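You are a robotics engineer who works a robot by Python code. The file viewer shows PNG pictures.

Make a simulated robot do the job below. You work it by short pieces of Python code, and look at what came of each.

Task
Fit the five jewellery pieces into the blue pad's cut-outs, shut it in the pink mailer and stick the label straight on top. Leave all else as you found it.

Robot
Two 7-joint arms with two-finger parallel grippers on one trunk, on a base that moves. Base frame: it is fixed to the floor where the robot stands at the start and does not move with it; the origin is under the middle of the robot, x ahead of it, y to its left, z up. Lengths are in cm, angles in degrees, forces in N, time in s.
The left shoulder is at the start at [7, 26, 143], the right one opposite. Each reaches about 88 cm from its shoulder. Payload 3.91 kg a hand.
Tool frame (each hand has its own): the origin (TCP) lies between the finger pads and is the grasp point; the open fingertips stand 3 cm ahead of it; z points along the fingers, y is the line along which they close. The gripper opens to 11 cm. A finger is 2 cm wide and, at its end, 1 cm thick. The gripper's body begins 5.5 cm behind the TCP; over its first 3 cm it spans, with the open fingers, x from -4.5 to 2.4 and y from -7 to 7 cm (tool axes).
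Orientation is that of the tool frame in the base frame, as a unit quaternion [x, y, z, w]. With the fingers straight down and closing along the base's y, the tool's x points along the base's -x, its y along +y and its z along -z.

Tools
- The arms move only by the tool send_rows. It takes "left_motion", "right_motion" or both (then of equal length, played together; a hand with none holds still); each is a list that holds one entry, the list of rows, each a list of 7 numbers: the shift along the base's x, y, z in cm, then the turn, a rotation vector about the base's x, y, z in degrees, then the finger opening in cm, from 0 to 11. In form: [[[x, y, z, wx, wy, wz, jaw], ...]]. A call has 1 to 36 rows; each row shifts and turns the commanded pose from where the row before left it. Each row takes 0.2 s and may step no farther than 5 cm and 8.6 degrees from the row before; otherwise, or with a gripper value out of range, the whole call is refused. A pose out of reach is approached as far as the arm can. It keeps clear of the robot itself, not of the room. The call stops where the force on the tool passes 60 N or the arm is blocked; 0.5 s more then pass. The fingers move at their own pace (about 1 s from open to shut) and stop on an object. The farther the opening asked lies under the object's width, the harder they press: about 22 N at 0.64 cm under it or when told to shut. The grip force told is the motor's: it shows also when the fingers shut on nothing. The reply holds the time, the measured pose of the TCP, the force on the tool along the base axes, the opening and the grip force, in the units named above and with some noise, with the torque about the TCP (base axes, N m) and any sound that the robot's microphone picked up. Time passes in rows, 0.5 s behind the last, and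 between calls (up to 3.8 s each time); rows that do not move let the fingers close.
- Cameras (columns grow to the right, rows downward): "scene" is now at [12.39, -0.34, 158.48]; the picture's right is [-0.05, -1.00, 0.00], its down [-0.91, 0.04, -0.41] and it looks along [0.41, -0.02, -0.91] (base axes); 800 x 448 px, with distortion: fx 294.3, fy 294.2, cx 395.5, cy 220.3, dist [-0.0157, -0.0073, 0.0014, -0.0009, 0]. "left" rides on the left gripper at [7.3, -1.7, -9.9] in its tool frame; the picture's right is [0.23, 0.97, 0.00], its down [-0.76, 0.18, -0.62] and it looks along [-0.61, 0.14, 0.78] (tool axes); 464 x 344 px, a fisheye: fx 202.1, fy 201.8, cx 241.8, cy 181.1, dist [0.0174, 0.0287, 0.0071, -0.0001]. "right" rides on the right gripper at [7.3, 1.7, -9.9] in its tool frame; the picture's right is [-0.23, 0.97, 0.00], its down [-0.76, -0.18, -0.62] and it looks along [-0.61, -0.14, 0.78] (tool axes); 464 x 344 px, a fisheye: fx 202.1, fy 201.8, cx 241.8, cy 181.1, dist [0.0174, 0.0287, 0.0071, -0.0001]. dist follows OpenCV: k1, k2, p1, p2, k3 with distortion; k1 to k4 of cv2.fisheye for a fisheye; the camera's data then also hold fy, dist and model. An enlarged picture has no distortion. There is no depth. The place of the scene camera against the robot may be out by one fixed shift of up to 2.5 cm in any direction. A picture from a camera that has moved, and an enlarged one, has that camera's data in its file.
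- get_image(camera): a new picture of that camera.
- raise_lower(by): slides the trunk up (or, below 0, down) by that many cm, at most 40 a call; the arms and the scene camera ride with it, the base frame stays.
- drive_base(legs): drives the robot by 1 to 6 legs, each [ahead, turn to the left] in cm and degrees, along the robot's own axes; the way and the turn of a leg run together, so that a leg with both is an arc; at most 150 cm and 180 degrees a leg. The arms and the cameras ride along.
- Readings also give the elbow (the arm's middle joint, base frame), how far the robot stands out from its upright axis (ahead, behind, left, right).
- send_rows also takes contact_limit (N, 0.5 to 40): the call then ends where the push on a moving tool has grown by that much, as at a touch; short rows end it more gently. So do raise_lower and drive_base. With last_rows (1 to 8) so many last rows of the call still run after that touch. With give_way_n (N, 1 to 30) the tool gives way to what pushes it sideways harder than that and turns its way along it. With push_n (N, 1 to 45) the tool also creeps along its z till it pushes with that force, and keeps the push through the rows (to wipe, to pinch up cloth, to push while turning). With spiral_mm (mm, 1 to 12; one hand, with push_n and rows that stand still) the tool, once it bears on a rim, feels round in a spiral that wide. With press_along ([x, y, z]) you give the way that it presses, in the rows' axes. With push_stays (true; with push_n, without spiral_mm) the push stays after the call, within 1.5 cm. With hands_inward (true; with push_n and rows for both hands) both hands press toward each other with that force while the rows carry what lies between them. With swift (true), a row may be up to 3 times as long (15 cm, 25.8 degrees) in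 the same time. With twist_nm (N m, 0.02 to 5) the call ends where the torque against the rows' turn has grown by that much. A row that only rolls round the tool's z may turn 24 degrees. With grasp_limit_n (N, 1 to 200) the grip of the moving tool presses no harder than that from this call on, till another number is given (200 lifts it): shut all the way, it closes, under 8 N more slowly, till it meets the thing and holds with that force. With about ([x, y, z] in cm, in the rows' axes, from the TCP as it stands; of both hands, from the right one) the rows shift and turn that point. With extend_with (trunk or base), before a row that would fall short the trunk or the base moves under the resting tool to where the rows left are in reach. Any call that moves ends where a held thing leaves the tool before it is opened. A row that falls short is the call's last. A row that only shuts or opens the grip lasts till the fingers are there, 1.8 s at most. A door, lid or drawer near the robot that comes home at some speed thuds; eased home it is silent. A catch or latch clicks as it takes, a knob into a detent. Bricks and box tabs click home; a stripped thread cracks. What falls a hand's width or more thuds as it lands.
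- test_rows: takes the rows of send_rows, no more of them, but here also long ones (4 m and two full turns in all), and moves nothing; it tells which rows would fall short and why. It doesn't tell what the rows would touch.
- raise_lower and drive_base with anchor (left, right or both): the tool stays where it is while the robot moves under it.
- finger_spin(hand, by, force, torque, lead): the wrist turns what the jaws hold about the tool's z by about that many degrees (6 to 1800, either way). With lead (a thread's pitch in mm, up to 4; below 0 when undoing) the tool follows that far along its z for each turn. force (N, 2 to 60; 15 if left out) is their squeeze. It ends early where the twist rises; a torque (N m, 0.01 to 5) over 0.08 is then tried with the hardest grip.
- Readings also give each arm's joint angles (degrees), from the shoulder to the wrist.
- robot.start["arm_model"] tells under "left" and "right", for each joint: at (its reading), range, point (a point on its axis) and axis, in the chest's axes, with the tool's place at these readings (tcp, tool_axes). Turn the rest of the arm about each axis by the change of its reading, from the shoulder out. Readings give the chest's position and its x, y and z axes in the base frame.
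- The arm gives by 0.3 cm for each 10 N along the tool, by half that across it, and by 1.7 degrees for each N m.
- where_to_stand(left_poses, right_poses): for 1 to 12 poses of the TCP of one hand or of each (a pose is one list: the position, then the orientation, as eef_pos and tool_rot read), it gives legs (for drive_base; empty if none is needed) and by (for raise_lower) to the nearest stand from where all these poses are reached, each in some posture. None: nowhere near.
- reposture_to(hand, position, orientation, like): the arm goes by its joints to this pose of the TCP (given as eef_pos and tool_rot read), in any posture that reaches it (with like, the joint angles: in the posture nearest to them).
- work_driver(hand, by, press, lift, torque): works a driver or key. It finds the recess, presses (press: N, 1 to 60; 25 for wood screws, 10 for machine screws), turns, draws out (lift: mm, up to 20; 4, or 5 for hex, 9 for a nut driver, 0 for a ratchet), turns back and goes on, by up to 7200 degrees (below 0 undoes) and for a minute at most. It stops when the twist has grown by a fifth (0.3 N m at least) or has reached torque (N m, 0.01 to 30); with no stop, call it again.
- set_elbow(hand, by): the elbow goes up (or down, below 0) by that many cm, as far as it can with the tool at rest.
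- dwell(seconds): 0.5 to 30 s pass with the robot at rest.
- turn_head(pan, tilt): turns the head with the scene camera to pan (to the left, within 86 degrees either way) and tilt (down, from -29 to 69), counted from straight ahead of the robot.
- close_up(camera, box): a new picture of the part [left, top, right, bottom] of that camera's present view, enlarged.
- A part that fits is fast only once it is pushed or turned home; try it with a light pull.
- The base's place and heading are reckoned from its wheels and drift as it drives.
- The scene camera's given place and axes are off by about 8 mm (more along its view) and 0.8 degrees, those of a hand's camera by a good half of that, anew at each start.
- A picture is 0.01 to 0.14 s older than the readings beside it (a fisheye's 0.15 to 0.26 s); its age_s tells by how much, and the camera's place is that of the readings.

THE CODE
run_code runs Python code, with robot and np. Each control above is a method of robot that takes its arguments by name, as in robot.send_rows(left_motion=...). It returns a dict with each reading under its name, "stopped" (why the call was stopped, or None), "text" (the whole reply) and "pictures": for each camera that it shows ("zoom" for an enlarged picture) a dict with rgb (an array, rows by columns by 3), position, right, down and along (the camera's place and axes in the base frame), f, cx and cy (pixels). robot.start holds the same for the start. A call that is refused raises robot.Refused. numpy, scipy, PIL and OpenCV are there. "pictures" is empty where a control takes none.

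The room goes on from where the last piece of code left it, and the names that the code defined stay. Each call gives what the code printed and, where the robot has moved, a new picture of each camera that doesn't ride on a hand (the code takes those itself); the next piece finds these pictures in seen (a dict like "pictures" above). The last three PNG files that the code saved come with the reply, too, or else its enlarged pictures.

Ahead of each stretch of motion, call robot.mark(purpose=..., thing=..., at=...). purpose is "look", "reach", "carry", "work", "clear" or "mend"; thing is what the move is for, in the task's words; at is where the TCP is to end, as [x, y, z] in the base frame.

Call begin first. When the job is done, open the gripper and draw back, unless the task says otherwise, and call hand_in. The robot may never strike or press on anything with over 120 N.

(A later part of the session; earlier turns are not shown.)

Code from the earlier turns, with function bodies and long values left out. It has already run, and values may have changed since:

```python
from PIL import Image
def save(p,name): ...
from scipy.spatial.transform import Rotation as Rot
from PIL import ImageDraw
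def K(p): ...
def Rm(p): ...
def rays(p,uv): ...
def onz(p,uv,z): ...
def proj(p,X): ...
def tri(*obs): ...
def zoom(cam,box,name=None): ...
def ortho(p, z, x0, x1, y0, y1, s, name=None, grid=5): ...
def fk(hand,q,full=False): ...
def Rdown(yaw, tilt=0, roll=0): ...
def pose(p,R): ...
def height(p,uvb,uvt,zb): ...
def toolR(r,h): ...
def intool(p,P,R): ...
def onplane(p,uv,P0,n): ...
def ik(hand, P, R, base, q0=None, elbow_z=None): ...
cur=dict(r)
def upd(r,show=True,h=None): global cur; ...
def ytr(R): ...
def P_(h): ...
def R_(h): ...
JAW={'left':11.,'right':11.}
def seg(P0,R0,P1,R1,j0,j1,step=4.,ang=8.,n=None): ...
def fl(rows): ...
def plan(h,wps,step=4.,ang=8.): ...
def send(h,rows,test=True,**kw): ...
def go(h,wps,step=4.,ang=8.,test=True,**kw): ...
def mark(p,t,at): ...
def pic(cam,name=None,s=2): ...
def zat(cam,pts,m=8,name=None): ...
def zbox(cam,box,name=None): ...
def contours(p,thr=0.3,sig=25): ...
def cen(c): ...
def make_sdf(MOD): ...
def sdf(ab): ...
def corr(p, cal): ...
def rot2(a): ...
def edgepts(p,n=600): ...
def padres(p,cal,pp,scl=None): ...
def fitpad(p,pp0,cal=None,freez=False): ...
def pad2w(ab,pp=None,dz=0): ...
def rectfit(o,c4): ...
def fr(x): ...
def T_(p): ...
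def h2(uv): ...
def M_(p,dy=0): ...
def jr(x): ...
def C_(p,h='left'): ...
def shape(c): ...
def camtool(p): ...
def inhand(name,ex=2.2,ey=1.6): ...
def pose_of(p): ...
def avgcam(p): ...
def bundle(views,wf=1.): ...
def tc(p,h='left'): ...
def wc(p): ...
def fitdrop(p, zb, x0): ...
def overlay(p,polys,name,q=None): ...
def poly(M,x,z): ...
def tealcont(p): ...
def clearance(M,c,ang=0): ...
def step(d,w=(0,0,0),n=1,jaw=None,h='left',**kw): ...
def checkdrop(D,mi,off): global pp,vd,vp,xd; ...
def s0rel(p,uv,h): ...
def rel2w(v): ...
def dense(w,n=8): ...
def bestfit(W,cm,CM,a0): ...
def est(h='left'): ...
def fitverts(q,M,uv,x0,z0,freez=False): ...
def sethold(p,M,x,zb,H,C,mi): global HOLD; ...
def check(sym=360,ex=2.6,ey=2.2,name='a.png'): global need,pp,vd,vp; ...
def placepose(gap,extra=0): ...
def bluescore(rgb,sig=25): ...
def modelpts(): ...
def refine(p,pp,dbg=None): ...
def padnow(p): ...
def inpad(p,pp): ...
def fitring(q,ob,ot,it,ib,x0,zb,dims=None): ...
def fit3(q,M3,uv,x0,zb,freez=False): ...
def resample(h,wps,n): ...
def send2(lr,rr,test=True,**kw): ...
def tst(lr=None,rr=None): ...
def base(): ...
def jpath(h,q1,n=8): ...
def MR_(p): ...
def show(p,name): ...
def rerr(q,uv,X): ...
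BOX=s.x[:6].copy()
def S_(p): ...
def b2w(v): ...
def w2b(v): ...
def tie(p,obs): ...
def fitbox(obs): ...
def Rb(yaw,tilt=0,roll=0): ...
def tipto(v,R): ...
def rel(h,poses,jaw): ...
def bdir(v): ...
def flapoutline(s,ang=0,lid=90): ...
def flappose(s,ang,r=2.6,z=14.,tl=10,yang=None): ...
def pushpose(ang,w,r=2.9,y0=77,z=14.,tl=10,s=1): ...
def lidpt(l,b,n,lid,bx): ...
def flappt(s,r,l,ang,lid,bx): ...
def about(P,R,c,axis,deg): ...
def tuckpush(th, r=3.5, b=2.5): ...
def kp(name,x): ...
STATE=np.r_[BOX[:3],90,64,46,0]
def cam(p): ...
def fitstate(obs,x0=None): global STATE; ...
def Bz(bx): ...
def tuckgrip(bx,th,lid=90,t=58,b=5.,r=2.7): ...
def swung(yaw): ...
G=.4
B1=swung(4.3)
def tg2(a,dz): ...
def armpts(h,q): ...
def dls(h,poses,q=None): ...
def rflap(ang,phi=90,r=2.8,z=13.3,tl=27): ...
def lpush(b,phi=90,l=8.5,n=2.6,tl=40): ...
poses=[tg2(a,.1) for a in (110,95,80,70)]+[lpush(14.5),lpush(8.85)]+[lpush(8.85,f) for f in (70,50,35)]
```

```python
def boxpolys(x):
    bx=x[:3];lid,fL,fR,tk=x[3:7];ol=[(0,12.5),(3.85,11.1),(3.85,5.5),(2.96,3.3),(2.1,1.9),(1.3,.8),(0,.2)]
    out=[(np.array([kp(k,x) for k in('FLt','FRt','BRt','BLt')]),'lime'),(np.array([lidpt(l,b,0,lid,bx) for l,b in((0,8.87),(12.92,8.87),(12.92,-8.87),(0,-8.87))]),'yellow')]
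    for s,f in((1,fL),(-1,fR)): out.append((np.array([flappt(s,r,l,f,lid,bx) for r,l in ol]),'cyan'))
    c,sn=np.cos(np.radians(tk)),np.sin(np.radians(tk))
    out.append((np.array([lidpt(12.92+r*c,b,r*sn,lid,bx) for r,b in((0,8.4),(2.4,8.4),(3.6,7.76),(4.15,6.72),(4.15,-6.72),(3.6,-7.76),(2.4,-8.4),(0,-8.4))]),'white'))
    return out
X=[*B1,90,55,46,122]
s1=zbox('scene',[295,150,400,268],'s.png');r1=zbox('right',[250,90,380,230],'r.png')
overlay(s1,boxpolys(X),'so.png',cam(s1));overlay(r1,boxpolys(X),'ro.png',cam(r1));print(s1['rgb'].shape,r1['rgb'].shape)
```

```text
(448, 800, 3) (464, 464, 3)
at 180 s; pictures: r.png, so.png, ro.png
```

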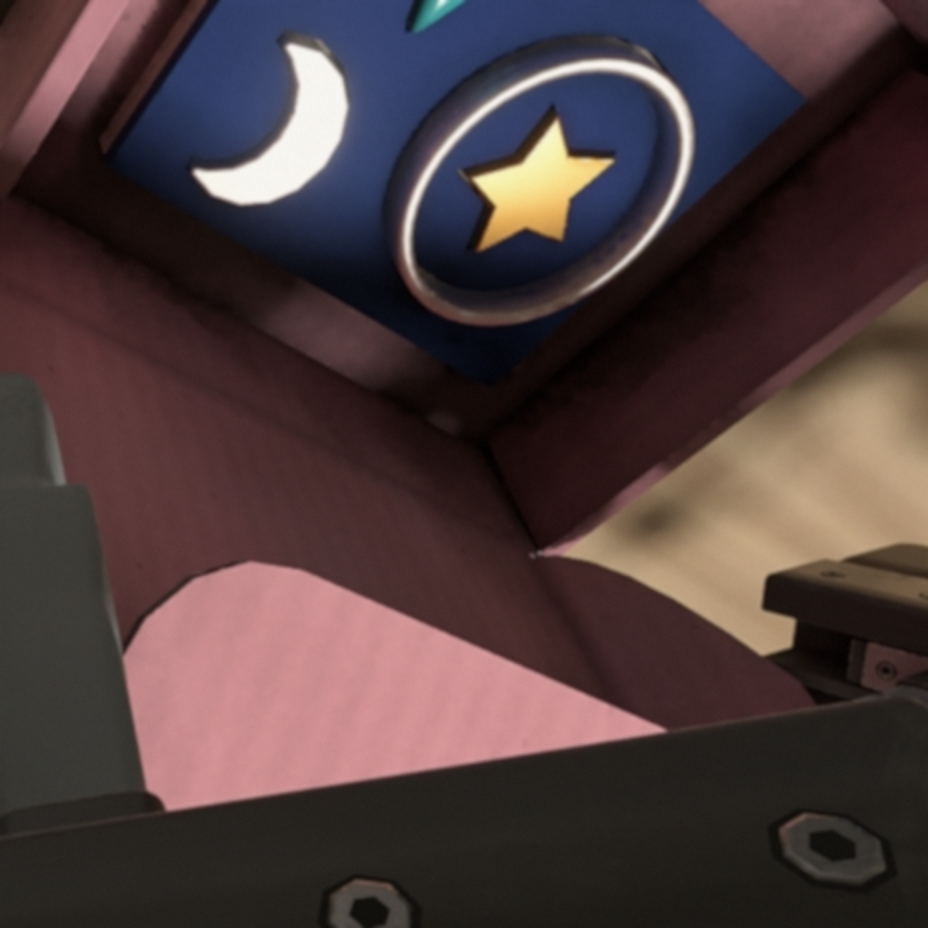

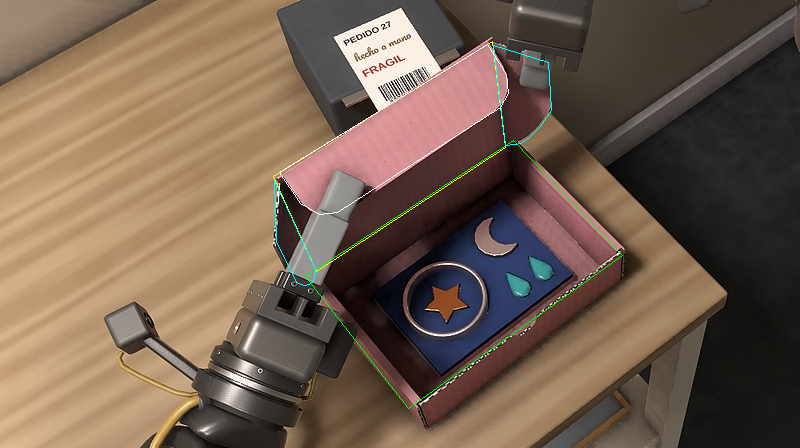

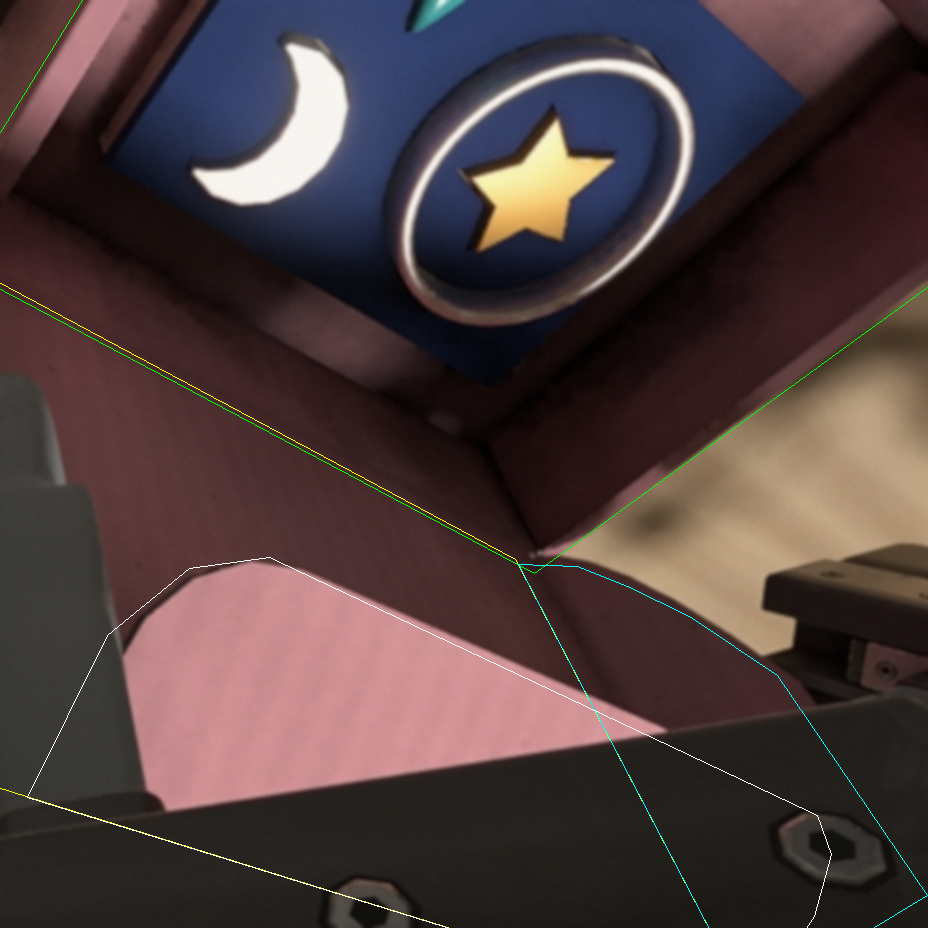

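```python
cs=np.array([kp(k,X) for k in('FLt','FRt','BRt','BLt','FLb','FRb')])
s2=zat('scene',cs,3);show(s2,'s.png');r2=zat('right',cs,5,'r.png')
```

```text
at 180 s; pictures: s.png, r.png
```

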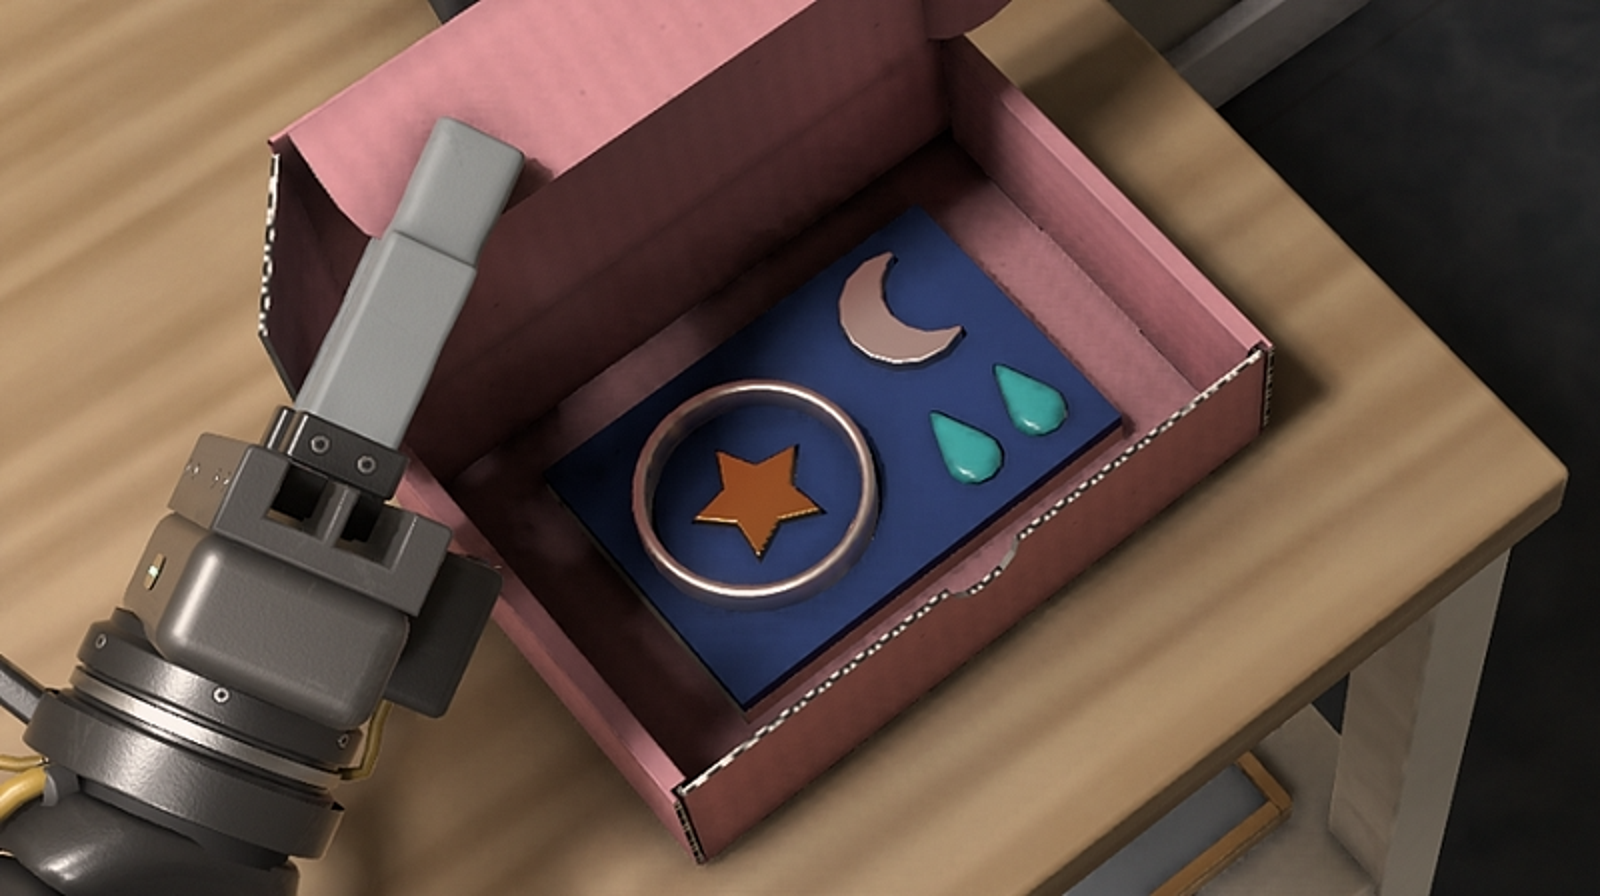

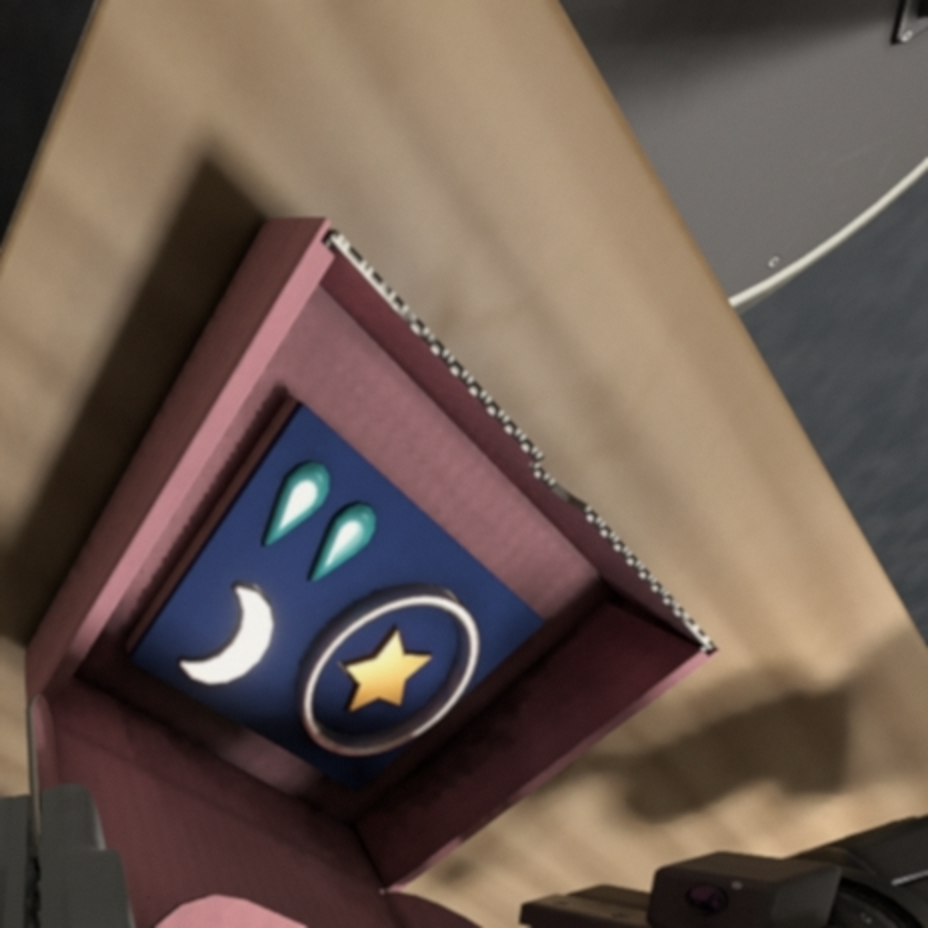

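```python
fitstate([(s2,{'FLt':(674,803),'FRt':(1274,347),'FLb':(698,864),'FRb':(1268,425),'lidL':(273,140)})],X)
fitstate([(r2,{'FRt':(330,219),'FRb':(265,219),'FLt':(718,650),'BLt':(386,895)})],X)
x=fitstate([(s2,{'FLt':(674,803),'FRt':(1274,347),'FLb':(698,864),'FRb':(1268,425),'lidL':(273,140)}),(r2,{'FRt':(330,219),'FRb':(265,219),'FLt':(718,650),'BLt':(386,895)})],X)
print('right now',P_('right'),ytr(R_('right')),'model',flappose(-1,46)[0],ytr(flappose(-1,46)[1]))
print(cur['left_wrist_force'],cur['right_wrist_force'])
```

```text
state [ 47.13   4.77   5.87  89.87  55.    46.   122.  ] [0.03 0.03 0.02 0.04 0.03]
state [ 47.02   5.     5.04  90.    55.    46.   122.  ] [0.21 0.1  0.14 0.23]
state [ 47.05   4.91   5.25  89.73  55.    46.   122.  ] [0.14 0.12 0.15 0.16 0.07 0.34 0.14 0.06 0.18]
right now [52.   -5.44 96.98] [48.6  9.5  0. ] model [52.42 -5.68 96.95] [49.3 10.   0. ]
[-0.4, -0.5, 5.8] [-0.3, 0.5, -2.2]
at 180 s; pictures: none, as the robot has not moved
```

```python
X=[47.08,4.88,5.5,89.8,55,45,122];BOX[:3]=X[:3]
def fingerpolys(h,col='red'):
    P,R=P_(h),R_(h);w=cur[h+'_gripper_width']/2;out=[]
    for s in(1,-1): out.append((P+R.apply([[.95,s*w,3],[-.95,s*w,3],[-.95,s*(w+1),3],[.95,s*(w+1),3]]),col))
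    return out
pts=np.array([flappt(-1,r,l,45,90,BOX[:3]) for r,l in((0,13.5),(4.5,13.5),(4.5,0),(0,0),(-2,13))])
s3=zat('scene',pts,3);
def ov(p,polys,name):
    q=cam(p);I=Image.fromarray(p['rgb']).resize((p['rgb'].shape[1]*2,p['rgb'].shape[0]*2),Image.BICUBIC);D=ImageDraw.Draw(I)
    for Xx,col in polys:
        uv=(proj(q,Xx)+.5)*2-.5;D.line([tuple(u) for u in uv]+[tuple(uv[0])],fill=col,width=1)
    I.save(name)
ov(s3,boxpolys(X)+fingerpolys('right'),'s.png')
r3=zat('right',pts,5);ov(r3,boxpolys(X)+fingerpolys('right'),'r.png');print(cur['right_gripper_width'])
```

```text
0.12
at 180 s; pictures: s.png, r.png
```

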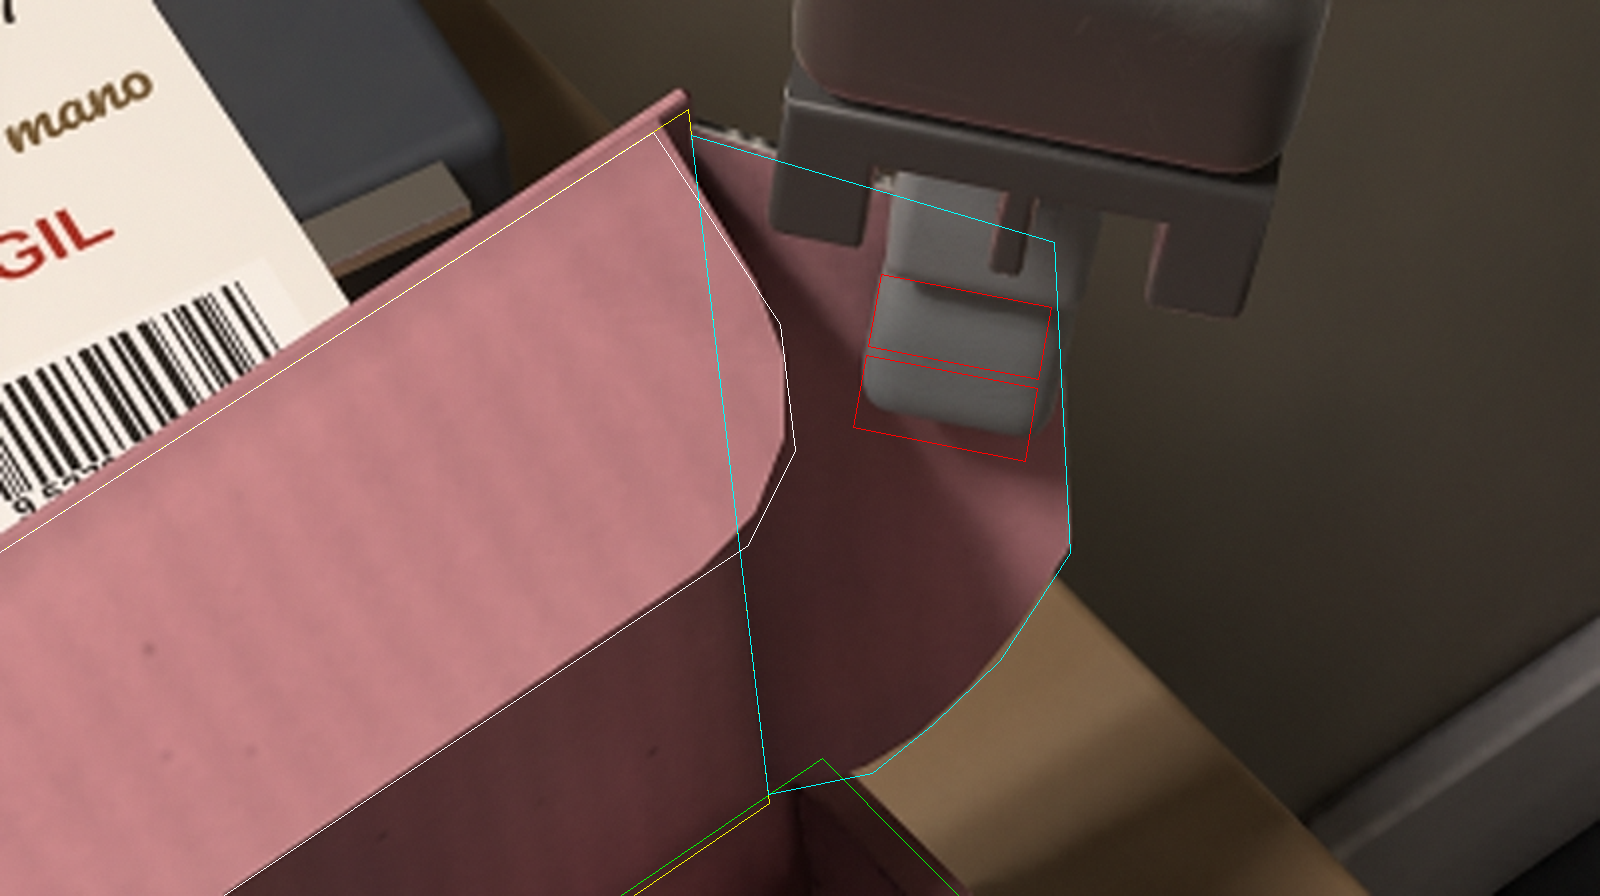

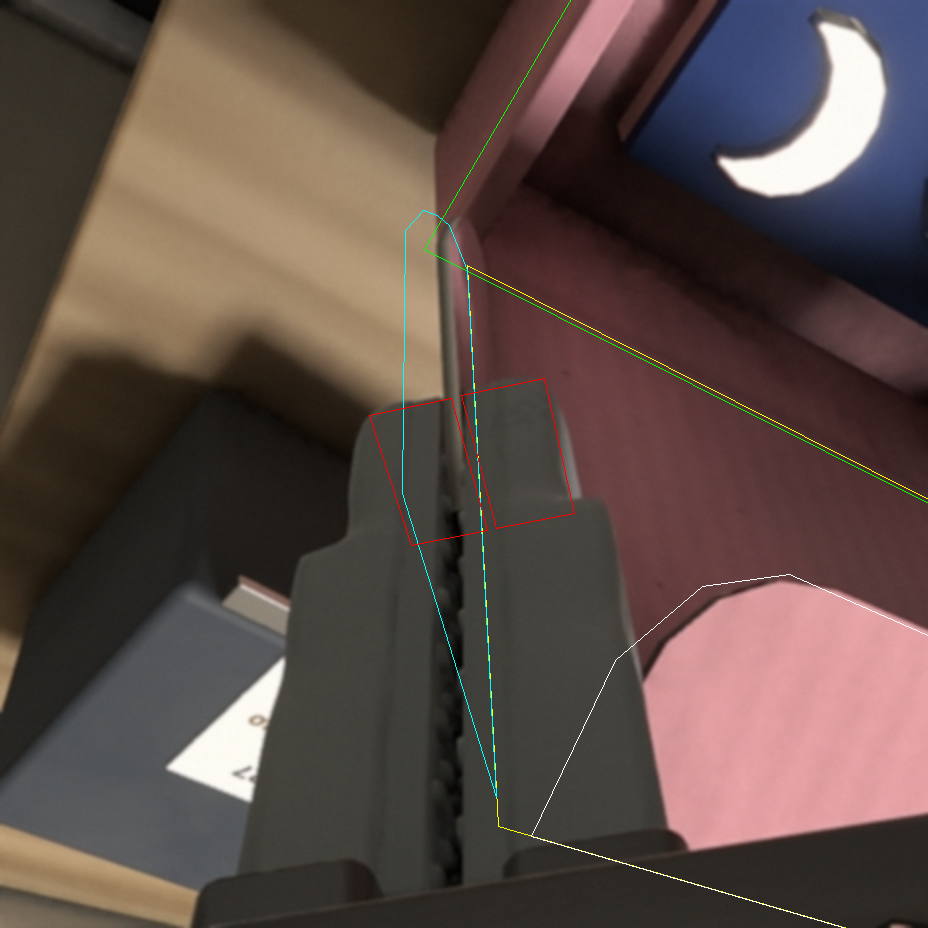

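```python
ang0=90+BOX[2]-ytr(R_('right'))[0]
dR=P_('right')-flappose(-1,ang0,2.7,14,9.5)[0];dR[2]=0;print(ang0,dR)
P,R=rflap(ang0);P=P+dR
mark('work','right side flap of the pink mailer',P)
rows=[[0,0,0,0,0,0,.6]]+resample('right',[(P,R,.6)],3)+[[0,0,0,0,0,0,.6],[0,0,0,0,0,0,0]]
send('right',rows);print(cur['left_wrist_force'],cur['right_wrist_force'],[ (k,cur[k]) for k in cur if 'torque' in k])
```

```text
46.9 [-0.42  0.27  0.  ]
right pos [51.41, -6.24, 96.0] ytr [48.4 27.8 -0. ] F [-0.1, -1.2, -0.1] w 0.15 gf 21.8 q [40.3, -1.5, -2.5, 49.7, -69.8, -61.8, 0.4] elb [18.76, -10.33, 115.96]
 t 182.6 base [-1.88, 26.27, -24.2] chest [-2.11, 26.22, 142.9] stopped None
   left_mean force : [-1.24, 0.64, 2.86]
   right_mean force : [0.56, -0.88, -0.09]
   right joints allow a turn about the tool's z of : [90.0, -260.0]
[-1.8, 1.5, 2.1] [-0.1, -1.2, -0.1] [('left_torque', [-0.05, -0.06, 0.0]), ('right_torque', [0.15, 0.2, -0.1])]
at 183 s; pictures: scene
```

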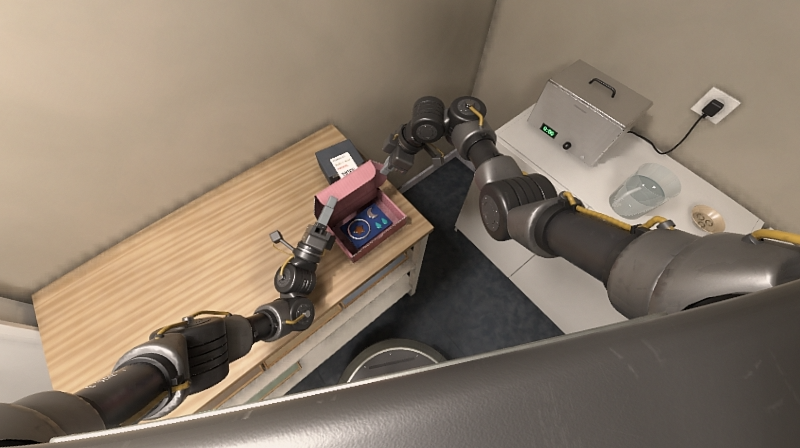

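```python
s4=zbox('scene',[295,150,400,268]);ov(s4,boxpolys(X)+fingerpolys('right'),'s.png')
r4=zat('right',cs,15);ov(r4,boxpolys(X)+fingerpolys('right'),'r.png')
```

```text
at 183 s; pictures: s.png, r.png
```

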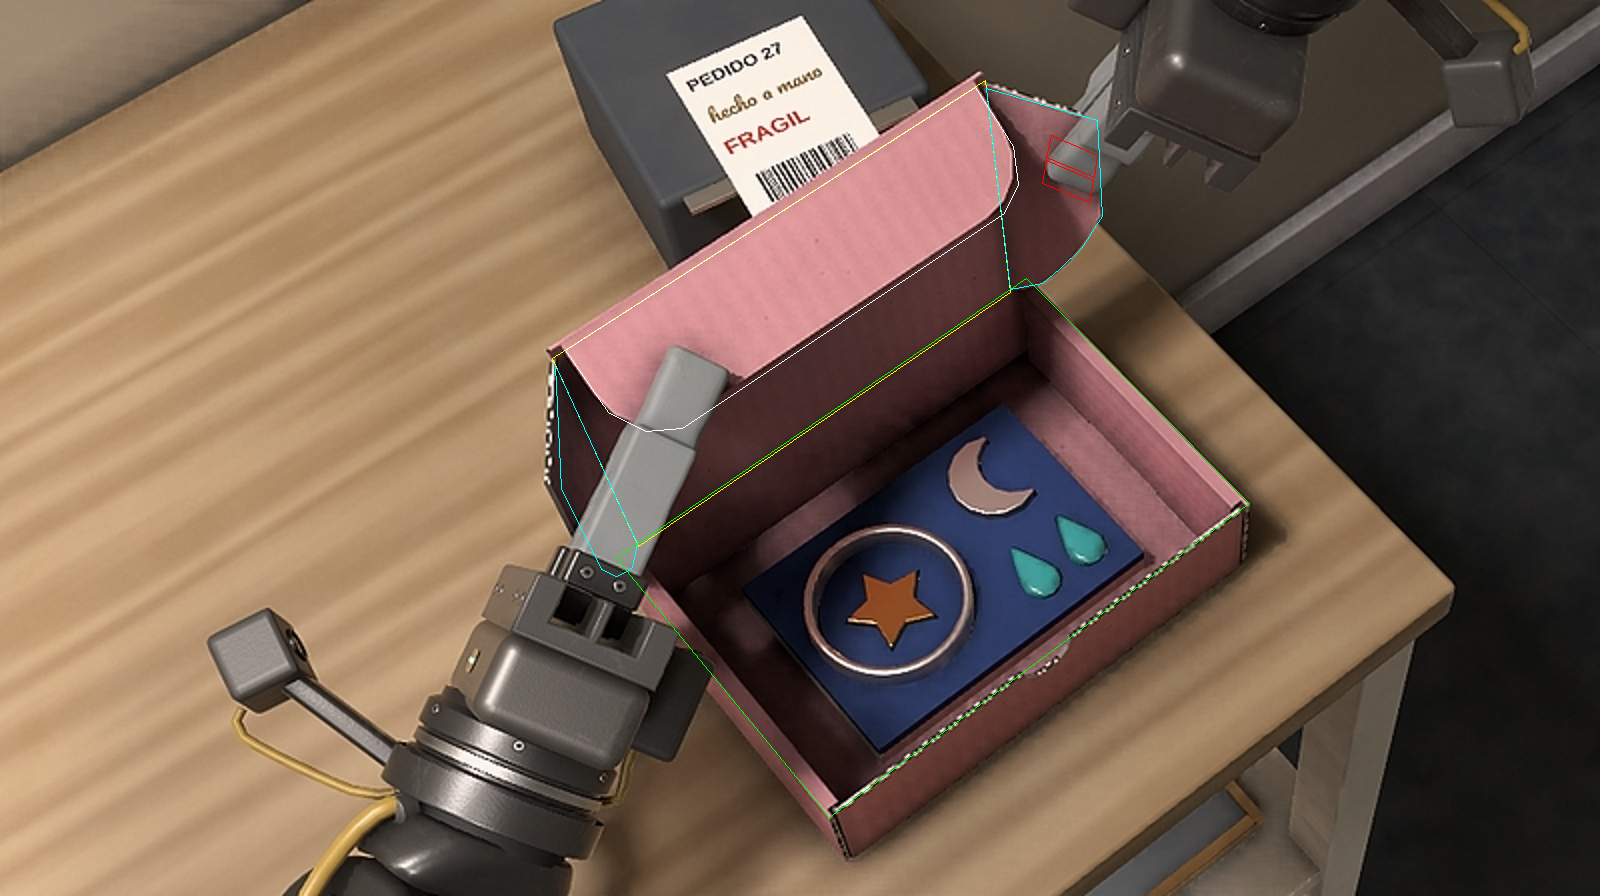

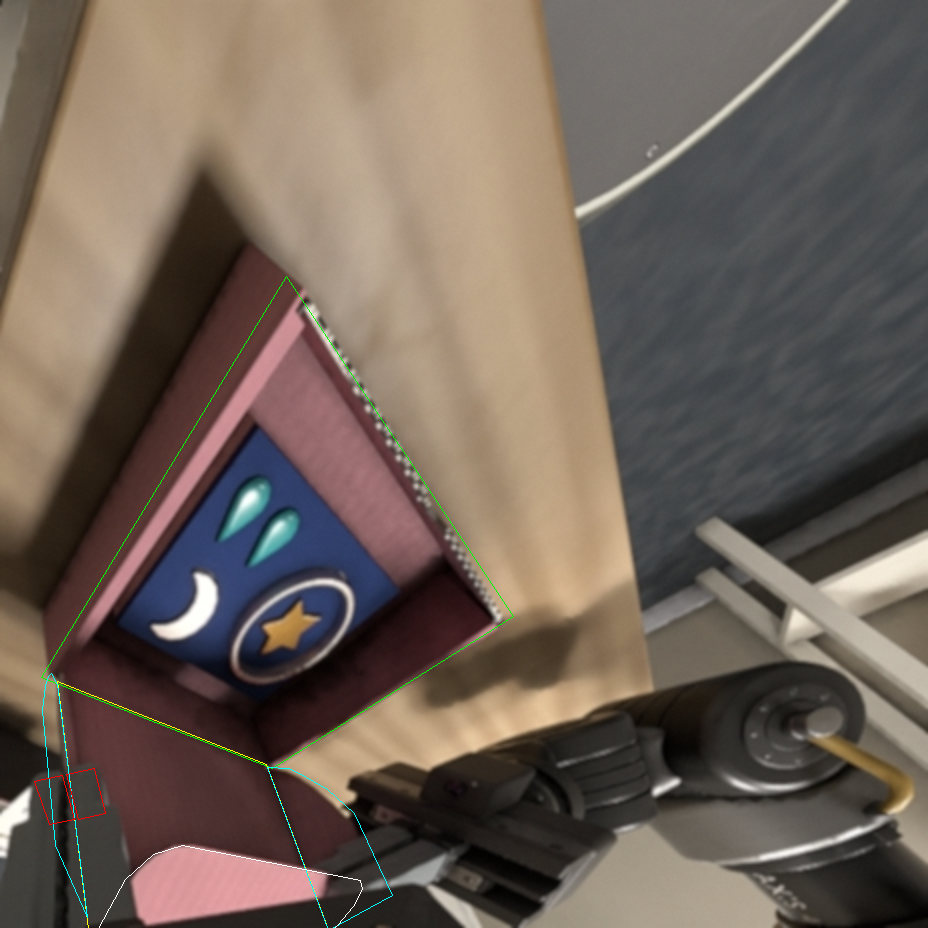

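```python
angs=np.linspace(125,63,9)[1:]
poses=[tg2(a,.28*(a-63)/62) for a in angs]
rows=rel('left',poses,.4)
for r in rows[-3:]: r[6]=1.6
P1,R1=poses[-1];P2=P1-R1.apply([0,0,6]);P4,R4=lpush(12.8);P3=lpush(13.2,90,13,4.3)[0]
R3=Rot.from_rotvec((R4*R1.inv()).as_rotvec()*.5)*R1
rows+=seg(P1,R1,P2,R1,1.6,1.6,2,8)+seg(P2,R1,P3,R3,0,0,3,8)+seg(P3,R3,P4,R4,0,0,3,8)
print(len(rows))
mark('reach','left side flap of the pink mailer',P4)
send('left',rows)
X[6]=60;X[4]=60
s4=zbox('scene',[295,140,400,268]);ov(s4,boxpolys(X)+fingerpolys('left'),'s.png')
r4=zat('right',np.r_[cs,[lidpt(16,8,4,90,BOX[:3])]],10);ov(r4,boxpolys(X)+fingerpolys('left'),'r.png')
l4=zat('left',np.r_[cs,[lidpt(16,8,4,90,BOX[:3])]],10);ov(l4,boxpolys(X)+fingerpolys('left'),'l.png')
```

```text
21
left pos [49.58, 20.54, 94.48] ytr [-84.1  40.1  -0.9] F [0.0, -0.2, -0.4] w 0.0 gf 5.6 q [49.7, 42.9, -87.8, 97.6, -25.7, -15.6, 60.0] elb [45.04, 59.19, 123.77]
 t 187.3 base [-1.88, 26.27, -24.2] chest [-2.07, 26.24, 142.92] stopped None
   left joints allow a turn about the tool's z of : [250.0, -120.0]
at 187 s; pictures: scene, s.png, r.png, l.png
```

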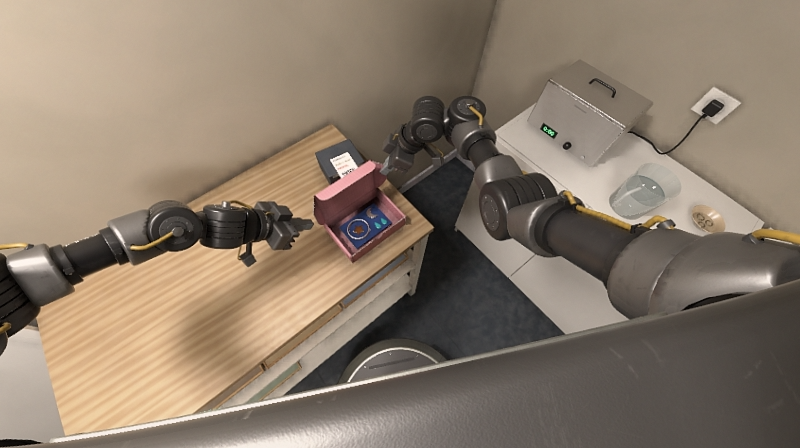

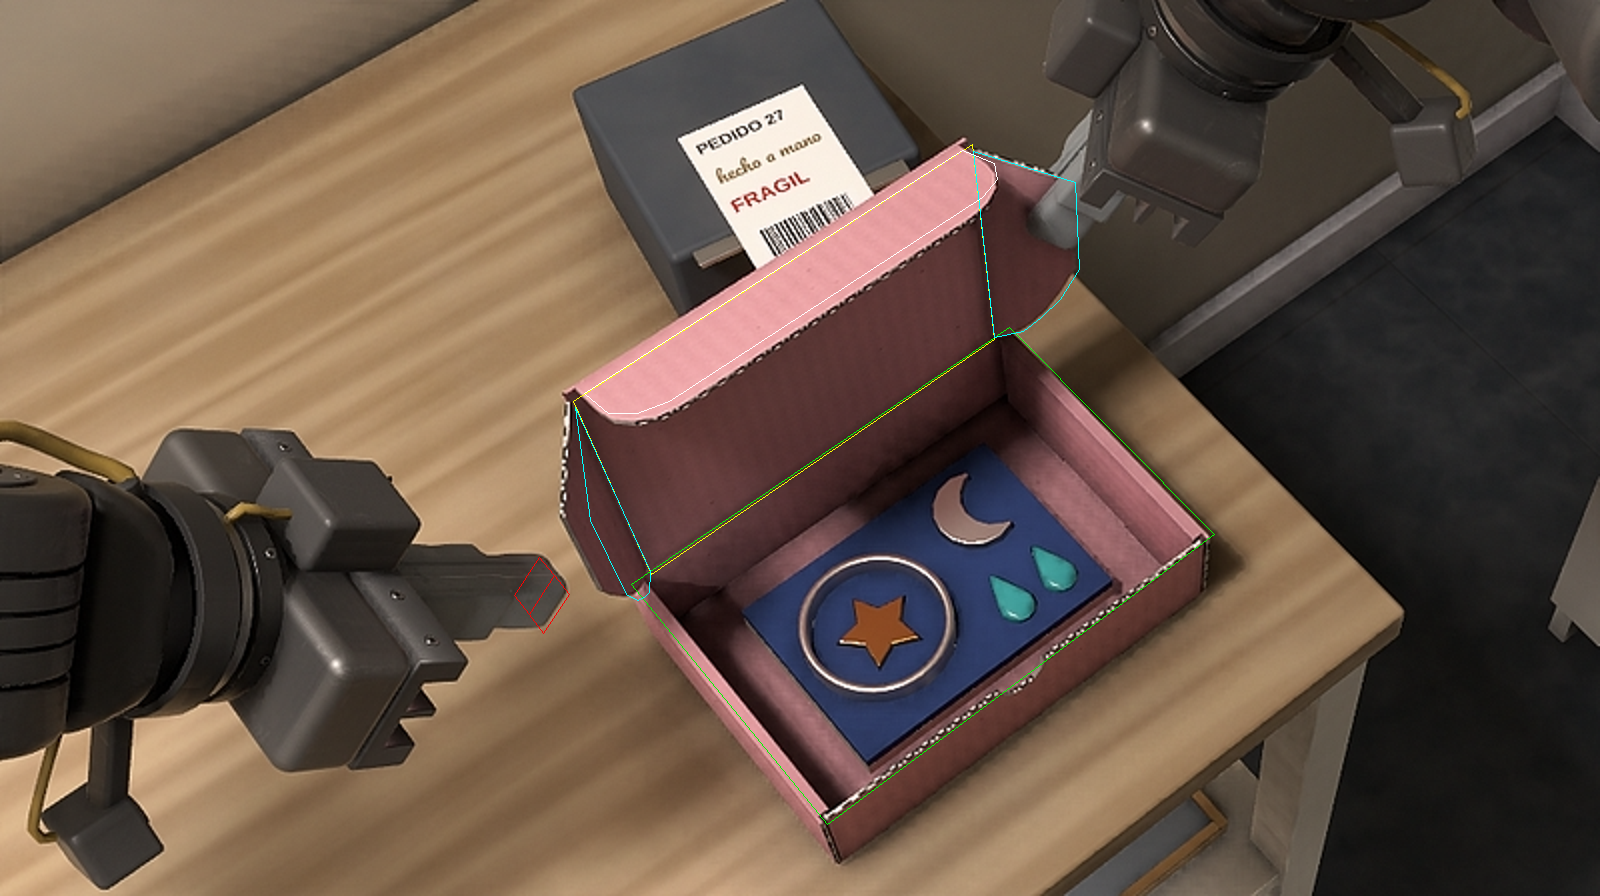

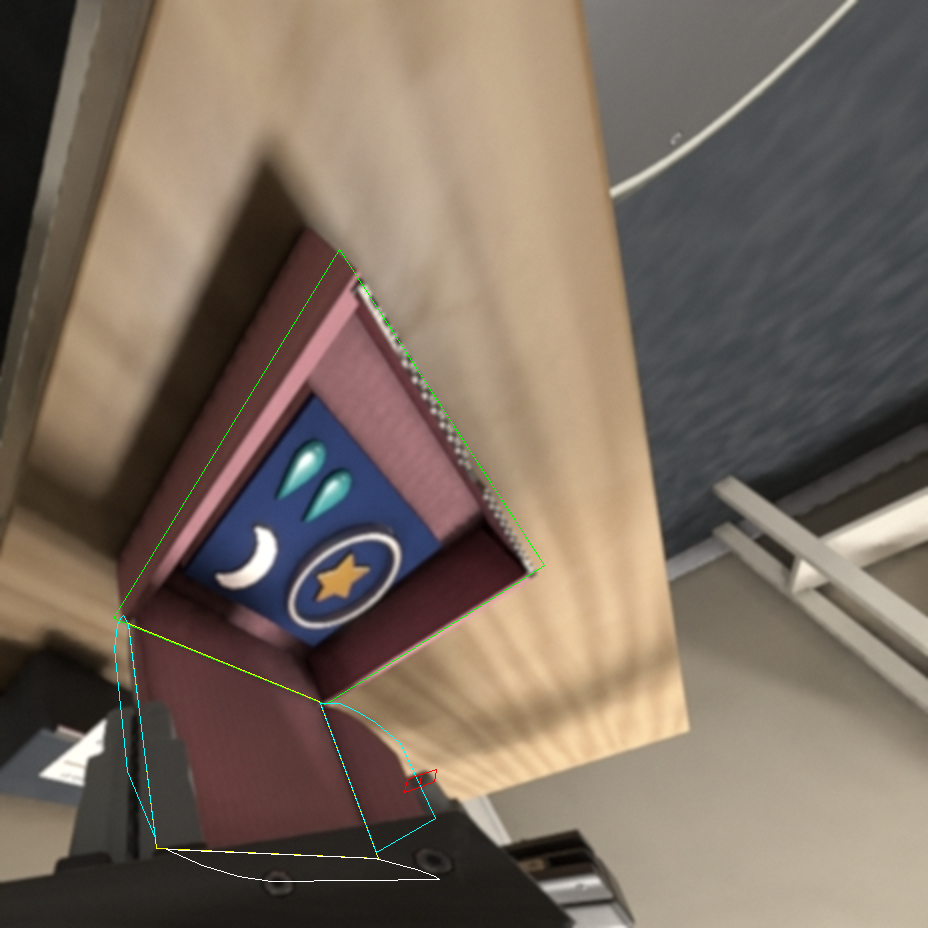

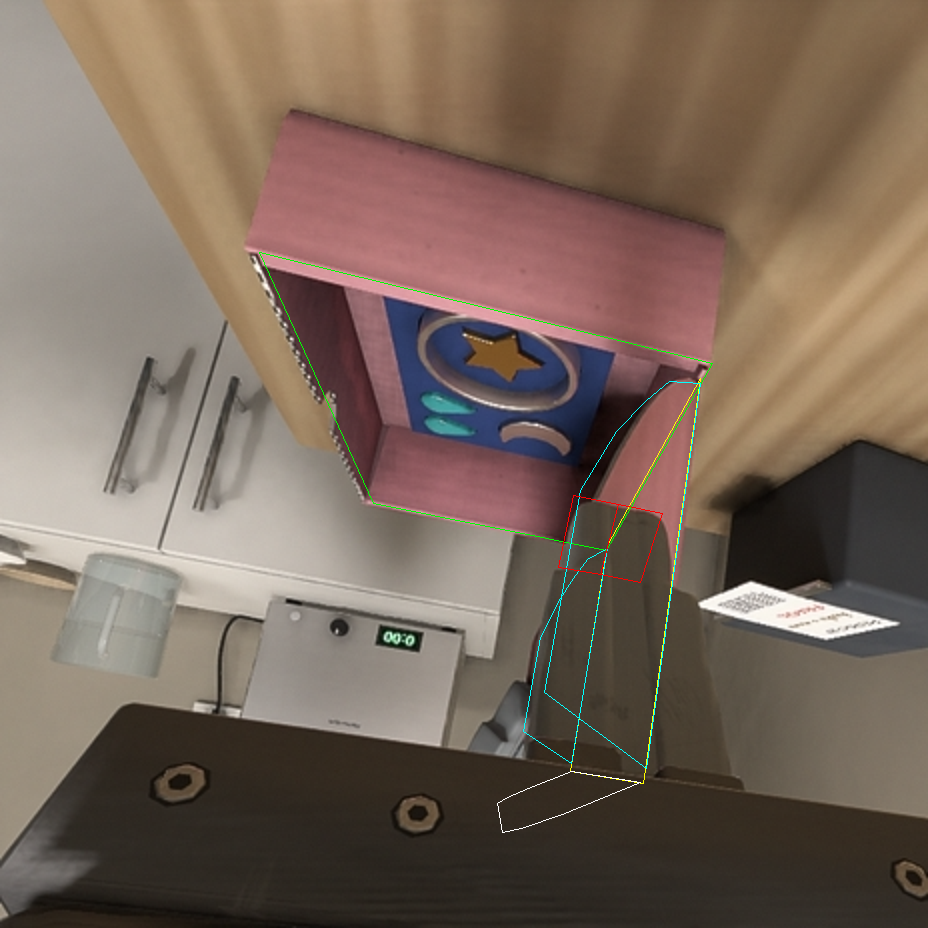

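```python
lLab5=zat('left',np.array([[59,-3,87],[59,5,87],[72,5,87],[72,-3,87]]),6,'l.png')
xs=fitstate([(s4,{'FLt':(821,821),'FRt':(1210,535),'FLb':(837,863),'FRb':(1207,588),'lidL':(567,395),'lidR':(966,143),'LfT':(563,513),'RfT':(1074,182),'tuckL':(642,422),'tuckR':(979,213)})],X)
xl=fitstate([(l4,{'FLt':(245,247),'FLb':(291,110),'BLb':(724,231),'BLt':(711,364),'FRt':(366,503)})],xs)
xr=fitstate([(r4,{'FRt':(357,275),'FRb':(308,227),'FLt':(536,575),'BLt':(331,702)})],xs)
print(P_('right'),ytr(R_('right')))
```

```text
state [47.2   5.12  4.92 90.64 51.73 45.71 70.07] [0.11 0.08 0.09 0.04 0.09 0.03 0.06 0.14 0.52 0.04]
state [46.81  5.1   5.14 90.64 51.73 45.71 70.07] [0.14 0.13 0.13 0.17 0.13]
state [47.06  5.55  5.11 90.64 51.73 45.71 70.07] [0.11 0.01 0.38 0.45]
[51.34 -6.13 96.06] [48.8 27.8 -0. ]
at 187 s; pictures: l.png
```

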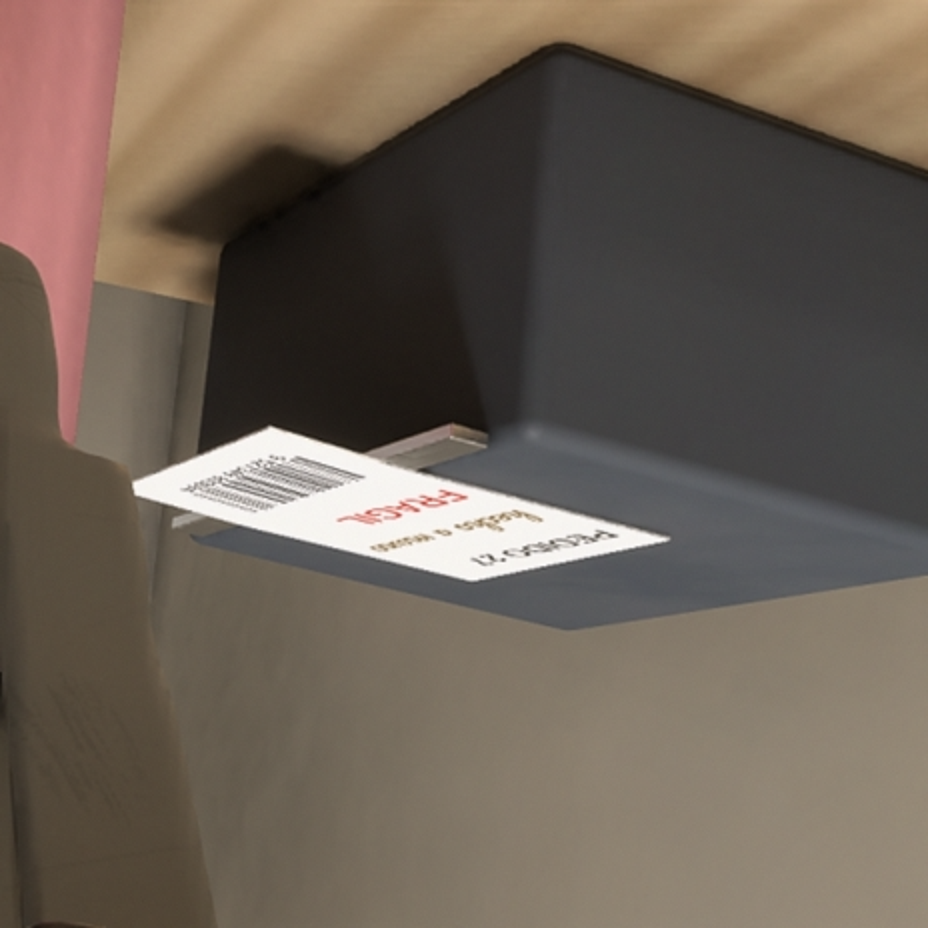

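```python
BOX[:3]=[46.92,5.1,5.0]
def lcorner(r,ang,phi=90,l=9.,off=.08):
    R=Rb(-105,40);a=np.radians(ang)
    c=lidpt(l,8.87+r*np.cos(a)+off*np.sin(a),r*np.sin(a)-off*np.cos(a),phi,BOX[:3]);return c-R.apply([-.87,-.85,2.92]),R
cR=np.array([54.15,-2.95,90])
Pr,Rr=P_('right'),R_('right');turn=-(ytr(Rr)[0]-(BOX[2]-3))
lp=[lcorner(3.2,28)]+[lcorner(3.1,a) for a in np.linspace(38,93,8)]
lr=resample('left',[(*lp[0],0)],3)
P,R=lp[0]
for P1,R1 in lp[1:]: lr.append([*(P1-P),*np.degrees((R1*R.inv()).as_rotvec()),0]);P,R=P1,R1
rr=rel('right',[about(Pr,Rr,cR,[0,0,1],turn*t) for t in np.r_[0,0,np.linspace(0,1,10)[1:]]],0)
lr.append([0]*7);rr.append([0]*7)
print(len(lr),len(rr),turn)
mark('work','side flaps of the pink mailer',lp[-1][0])
send2(lr,rr);print([(k,cur[k]) for k in cur if 'torque' in k])
X=[47.1,5.1,5,90.5,93,93,70]
def look3(X,extra=10):
    global s4,r4,l4
    cs=np.array([kp(k,X) for k in('FLt','FRt','BRt','BLt','FLb','FRb','lidL','lidR','tuckL','tuckR')])
    s4=zat('scene',cs,6);ov(s4,boxpolys(X),'s.png')
    r4=zat('right',cs,extra);ov(r4,boxpolys(X),'r.png')
    l4=zat('left',cs,extra);ov(l4,boxpolys(X),'l.png')
look3(X)
```

```text
12 12 -46.8
left pos [51.03, 16.51, 95.24] ytr [-99.9  40.   -0. ] F [-0.5, 2.3, -1.5] w 0.0 gf 5.4 q [57.2, 35.8, -90.9, 86.9, -33.1, -2.1, 52.0] elb [47.63, 53.78, 125.31]
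right pos [49.99, -3.13, 96.05] ytr [ 1.8 27.7 -0.1] F [-0.5, -2.0, 0.7] w 0.19 gf 10.7 q [24.0, -1.9, -20.4, 80.2, -31.5, -73.3, 27.8] elb [11.16, -5.58, 109.51]
 t 190.0 base [-1.88, 26.27, -24.2] chest [-2.03, 26.17, 142.83] stopped None
   left joints allow a turn about the tool's z of : [250.0, -140.0]
   right joints allow a turn about the tool's z of : [50.0, -320.0]
[('left_torque', [0.07, 0.01, 0.03]), ('right_torque', [0.01, 0.02, -0.06])]
at 190 s; pictures: scene, s.png, r.png, l.png
```

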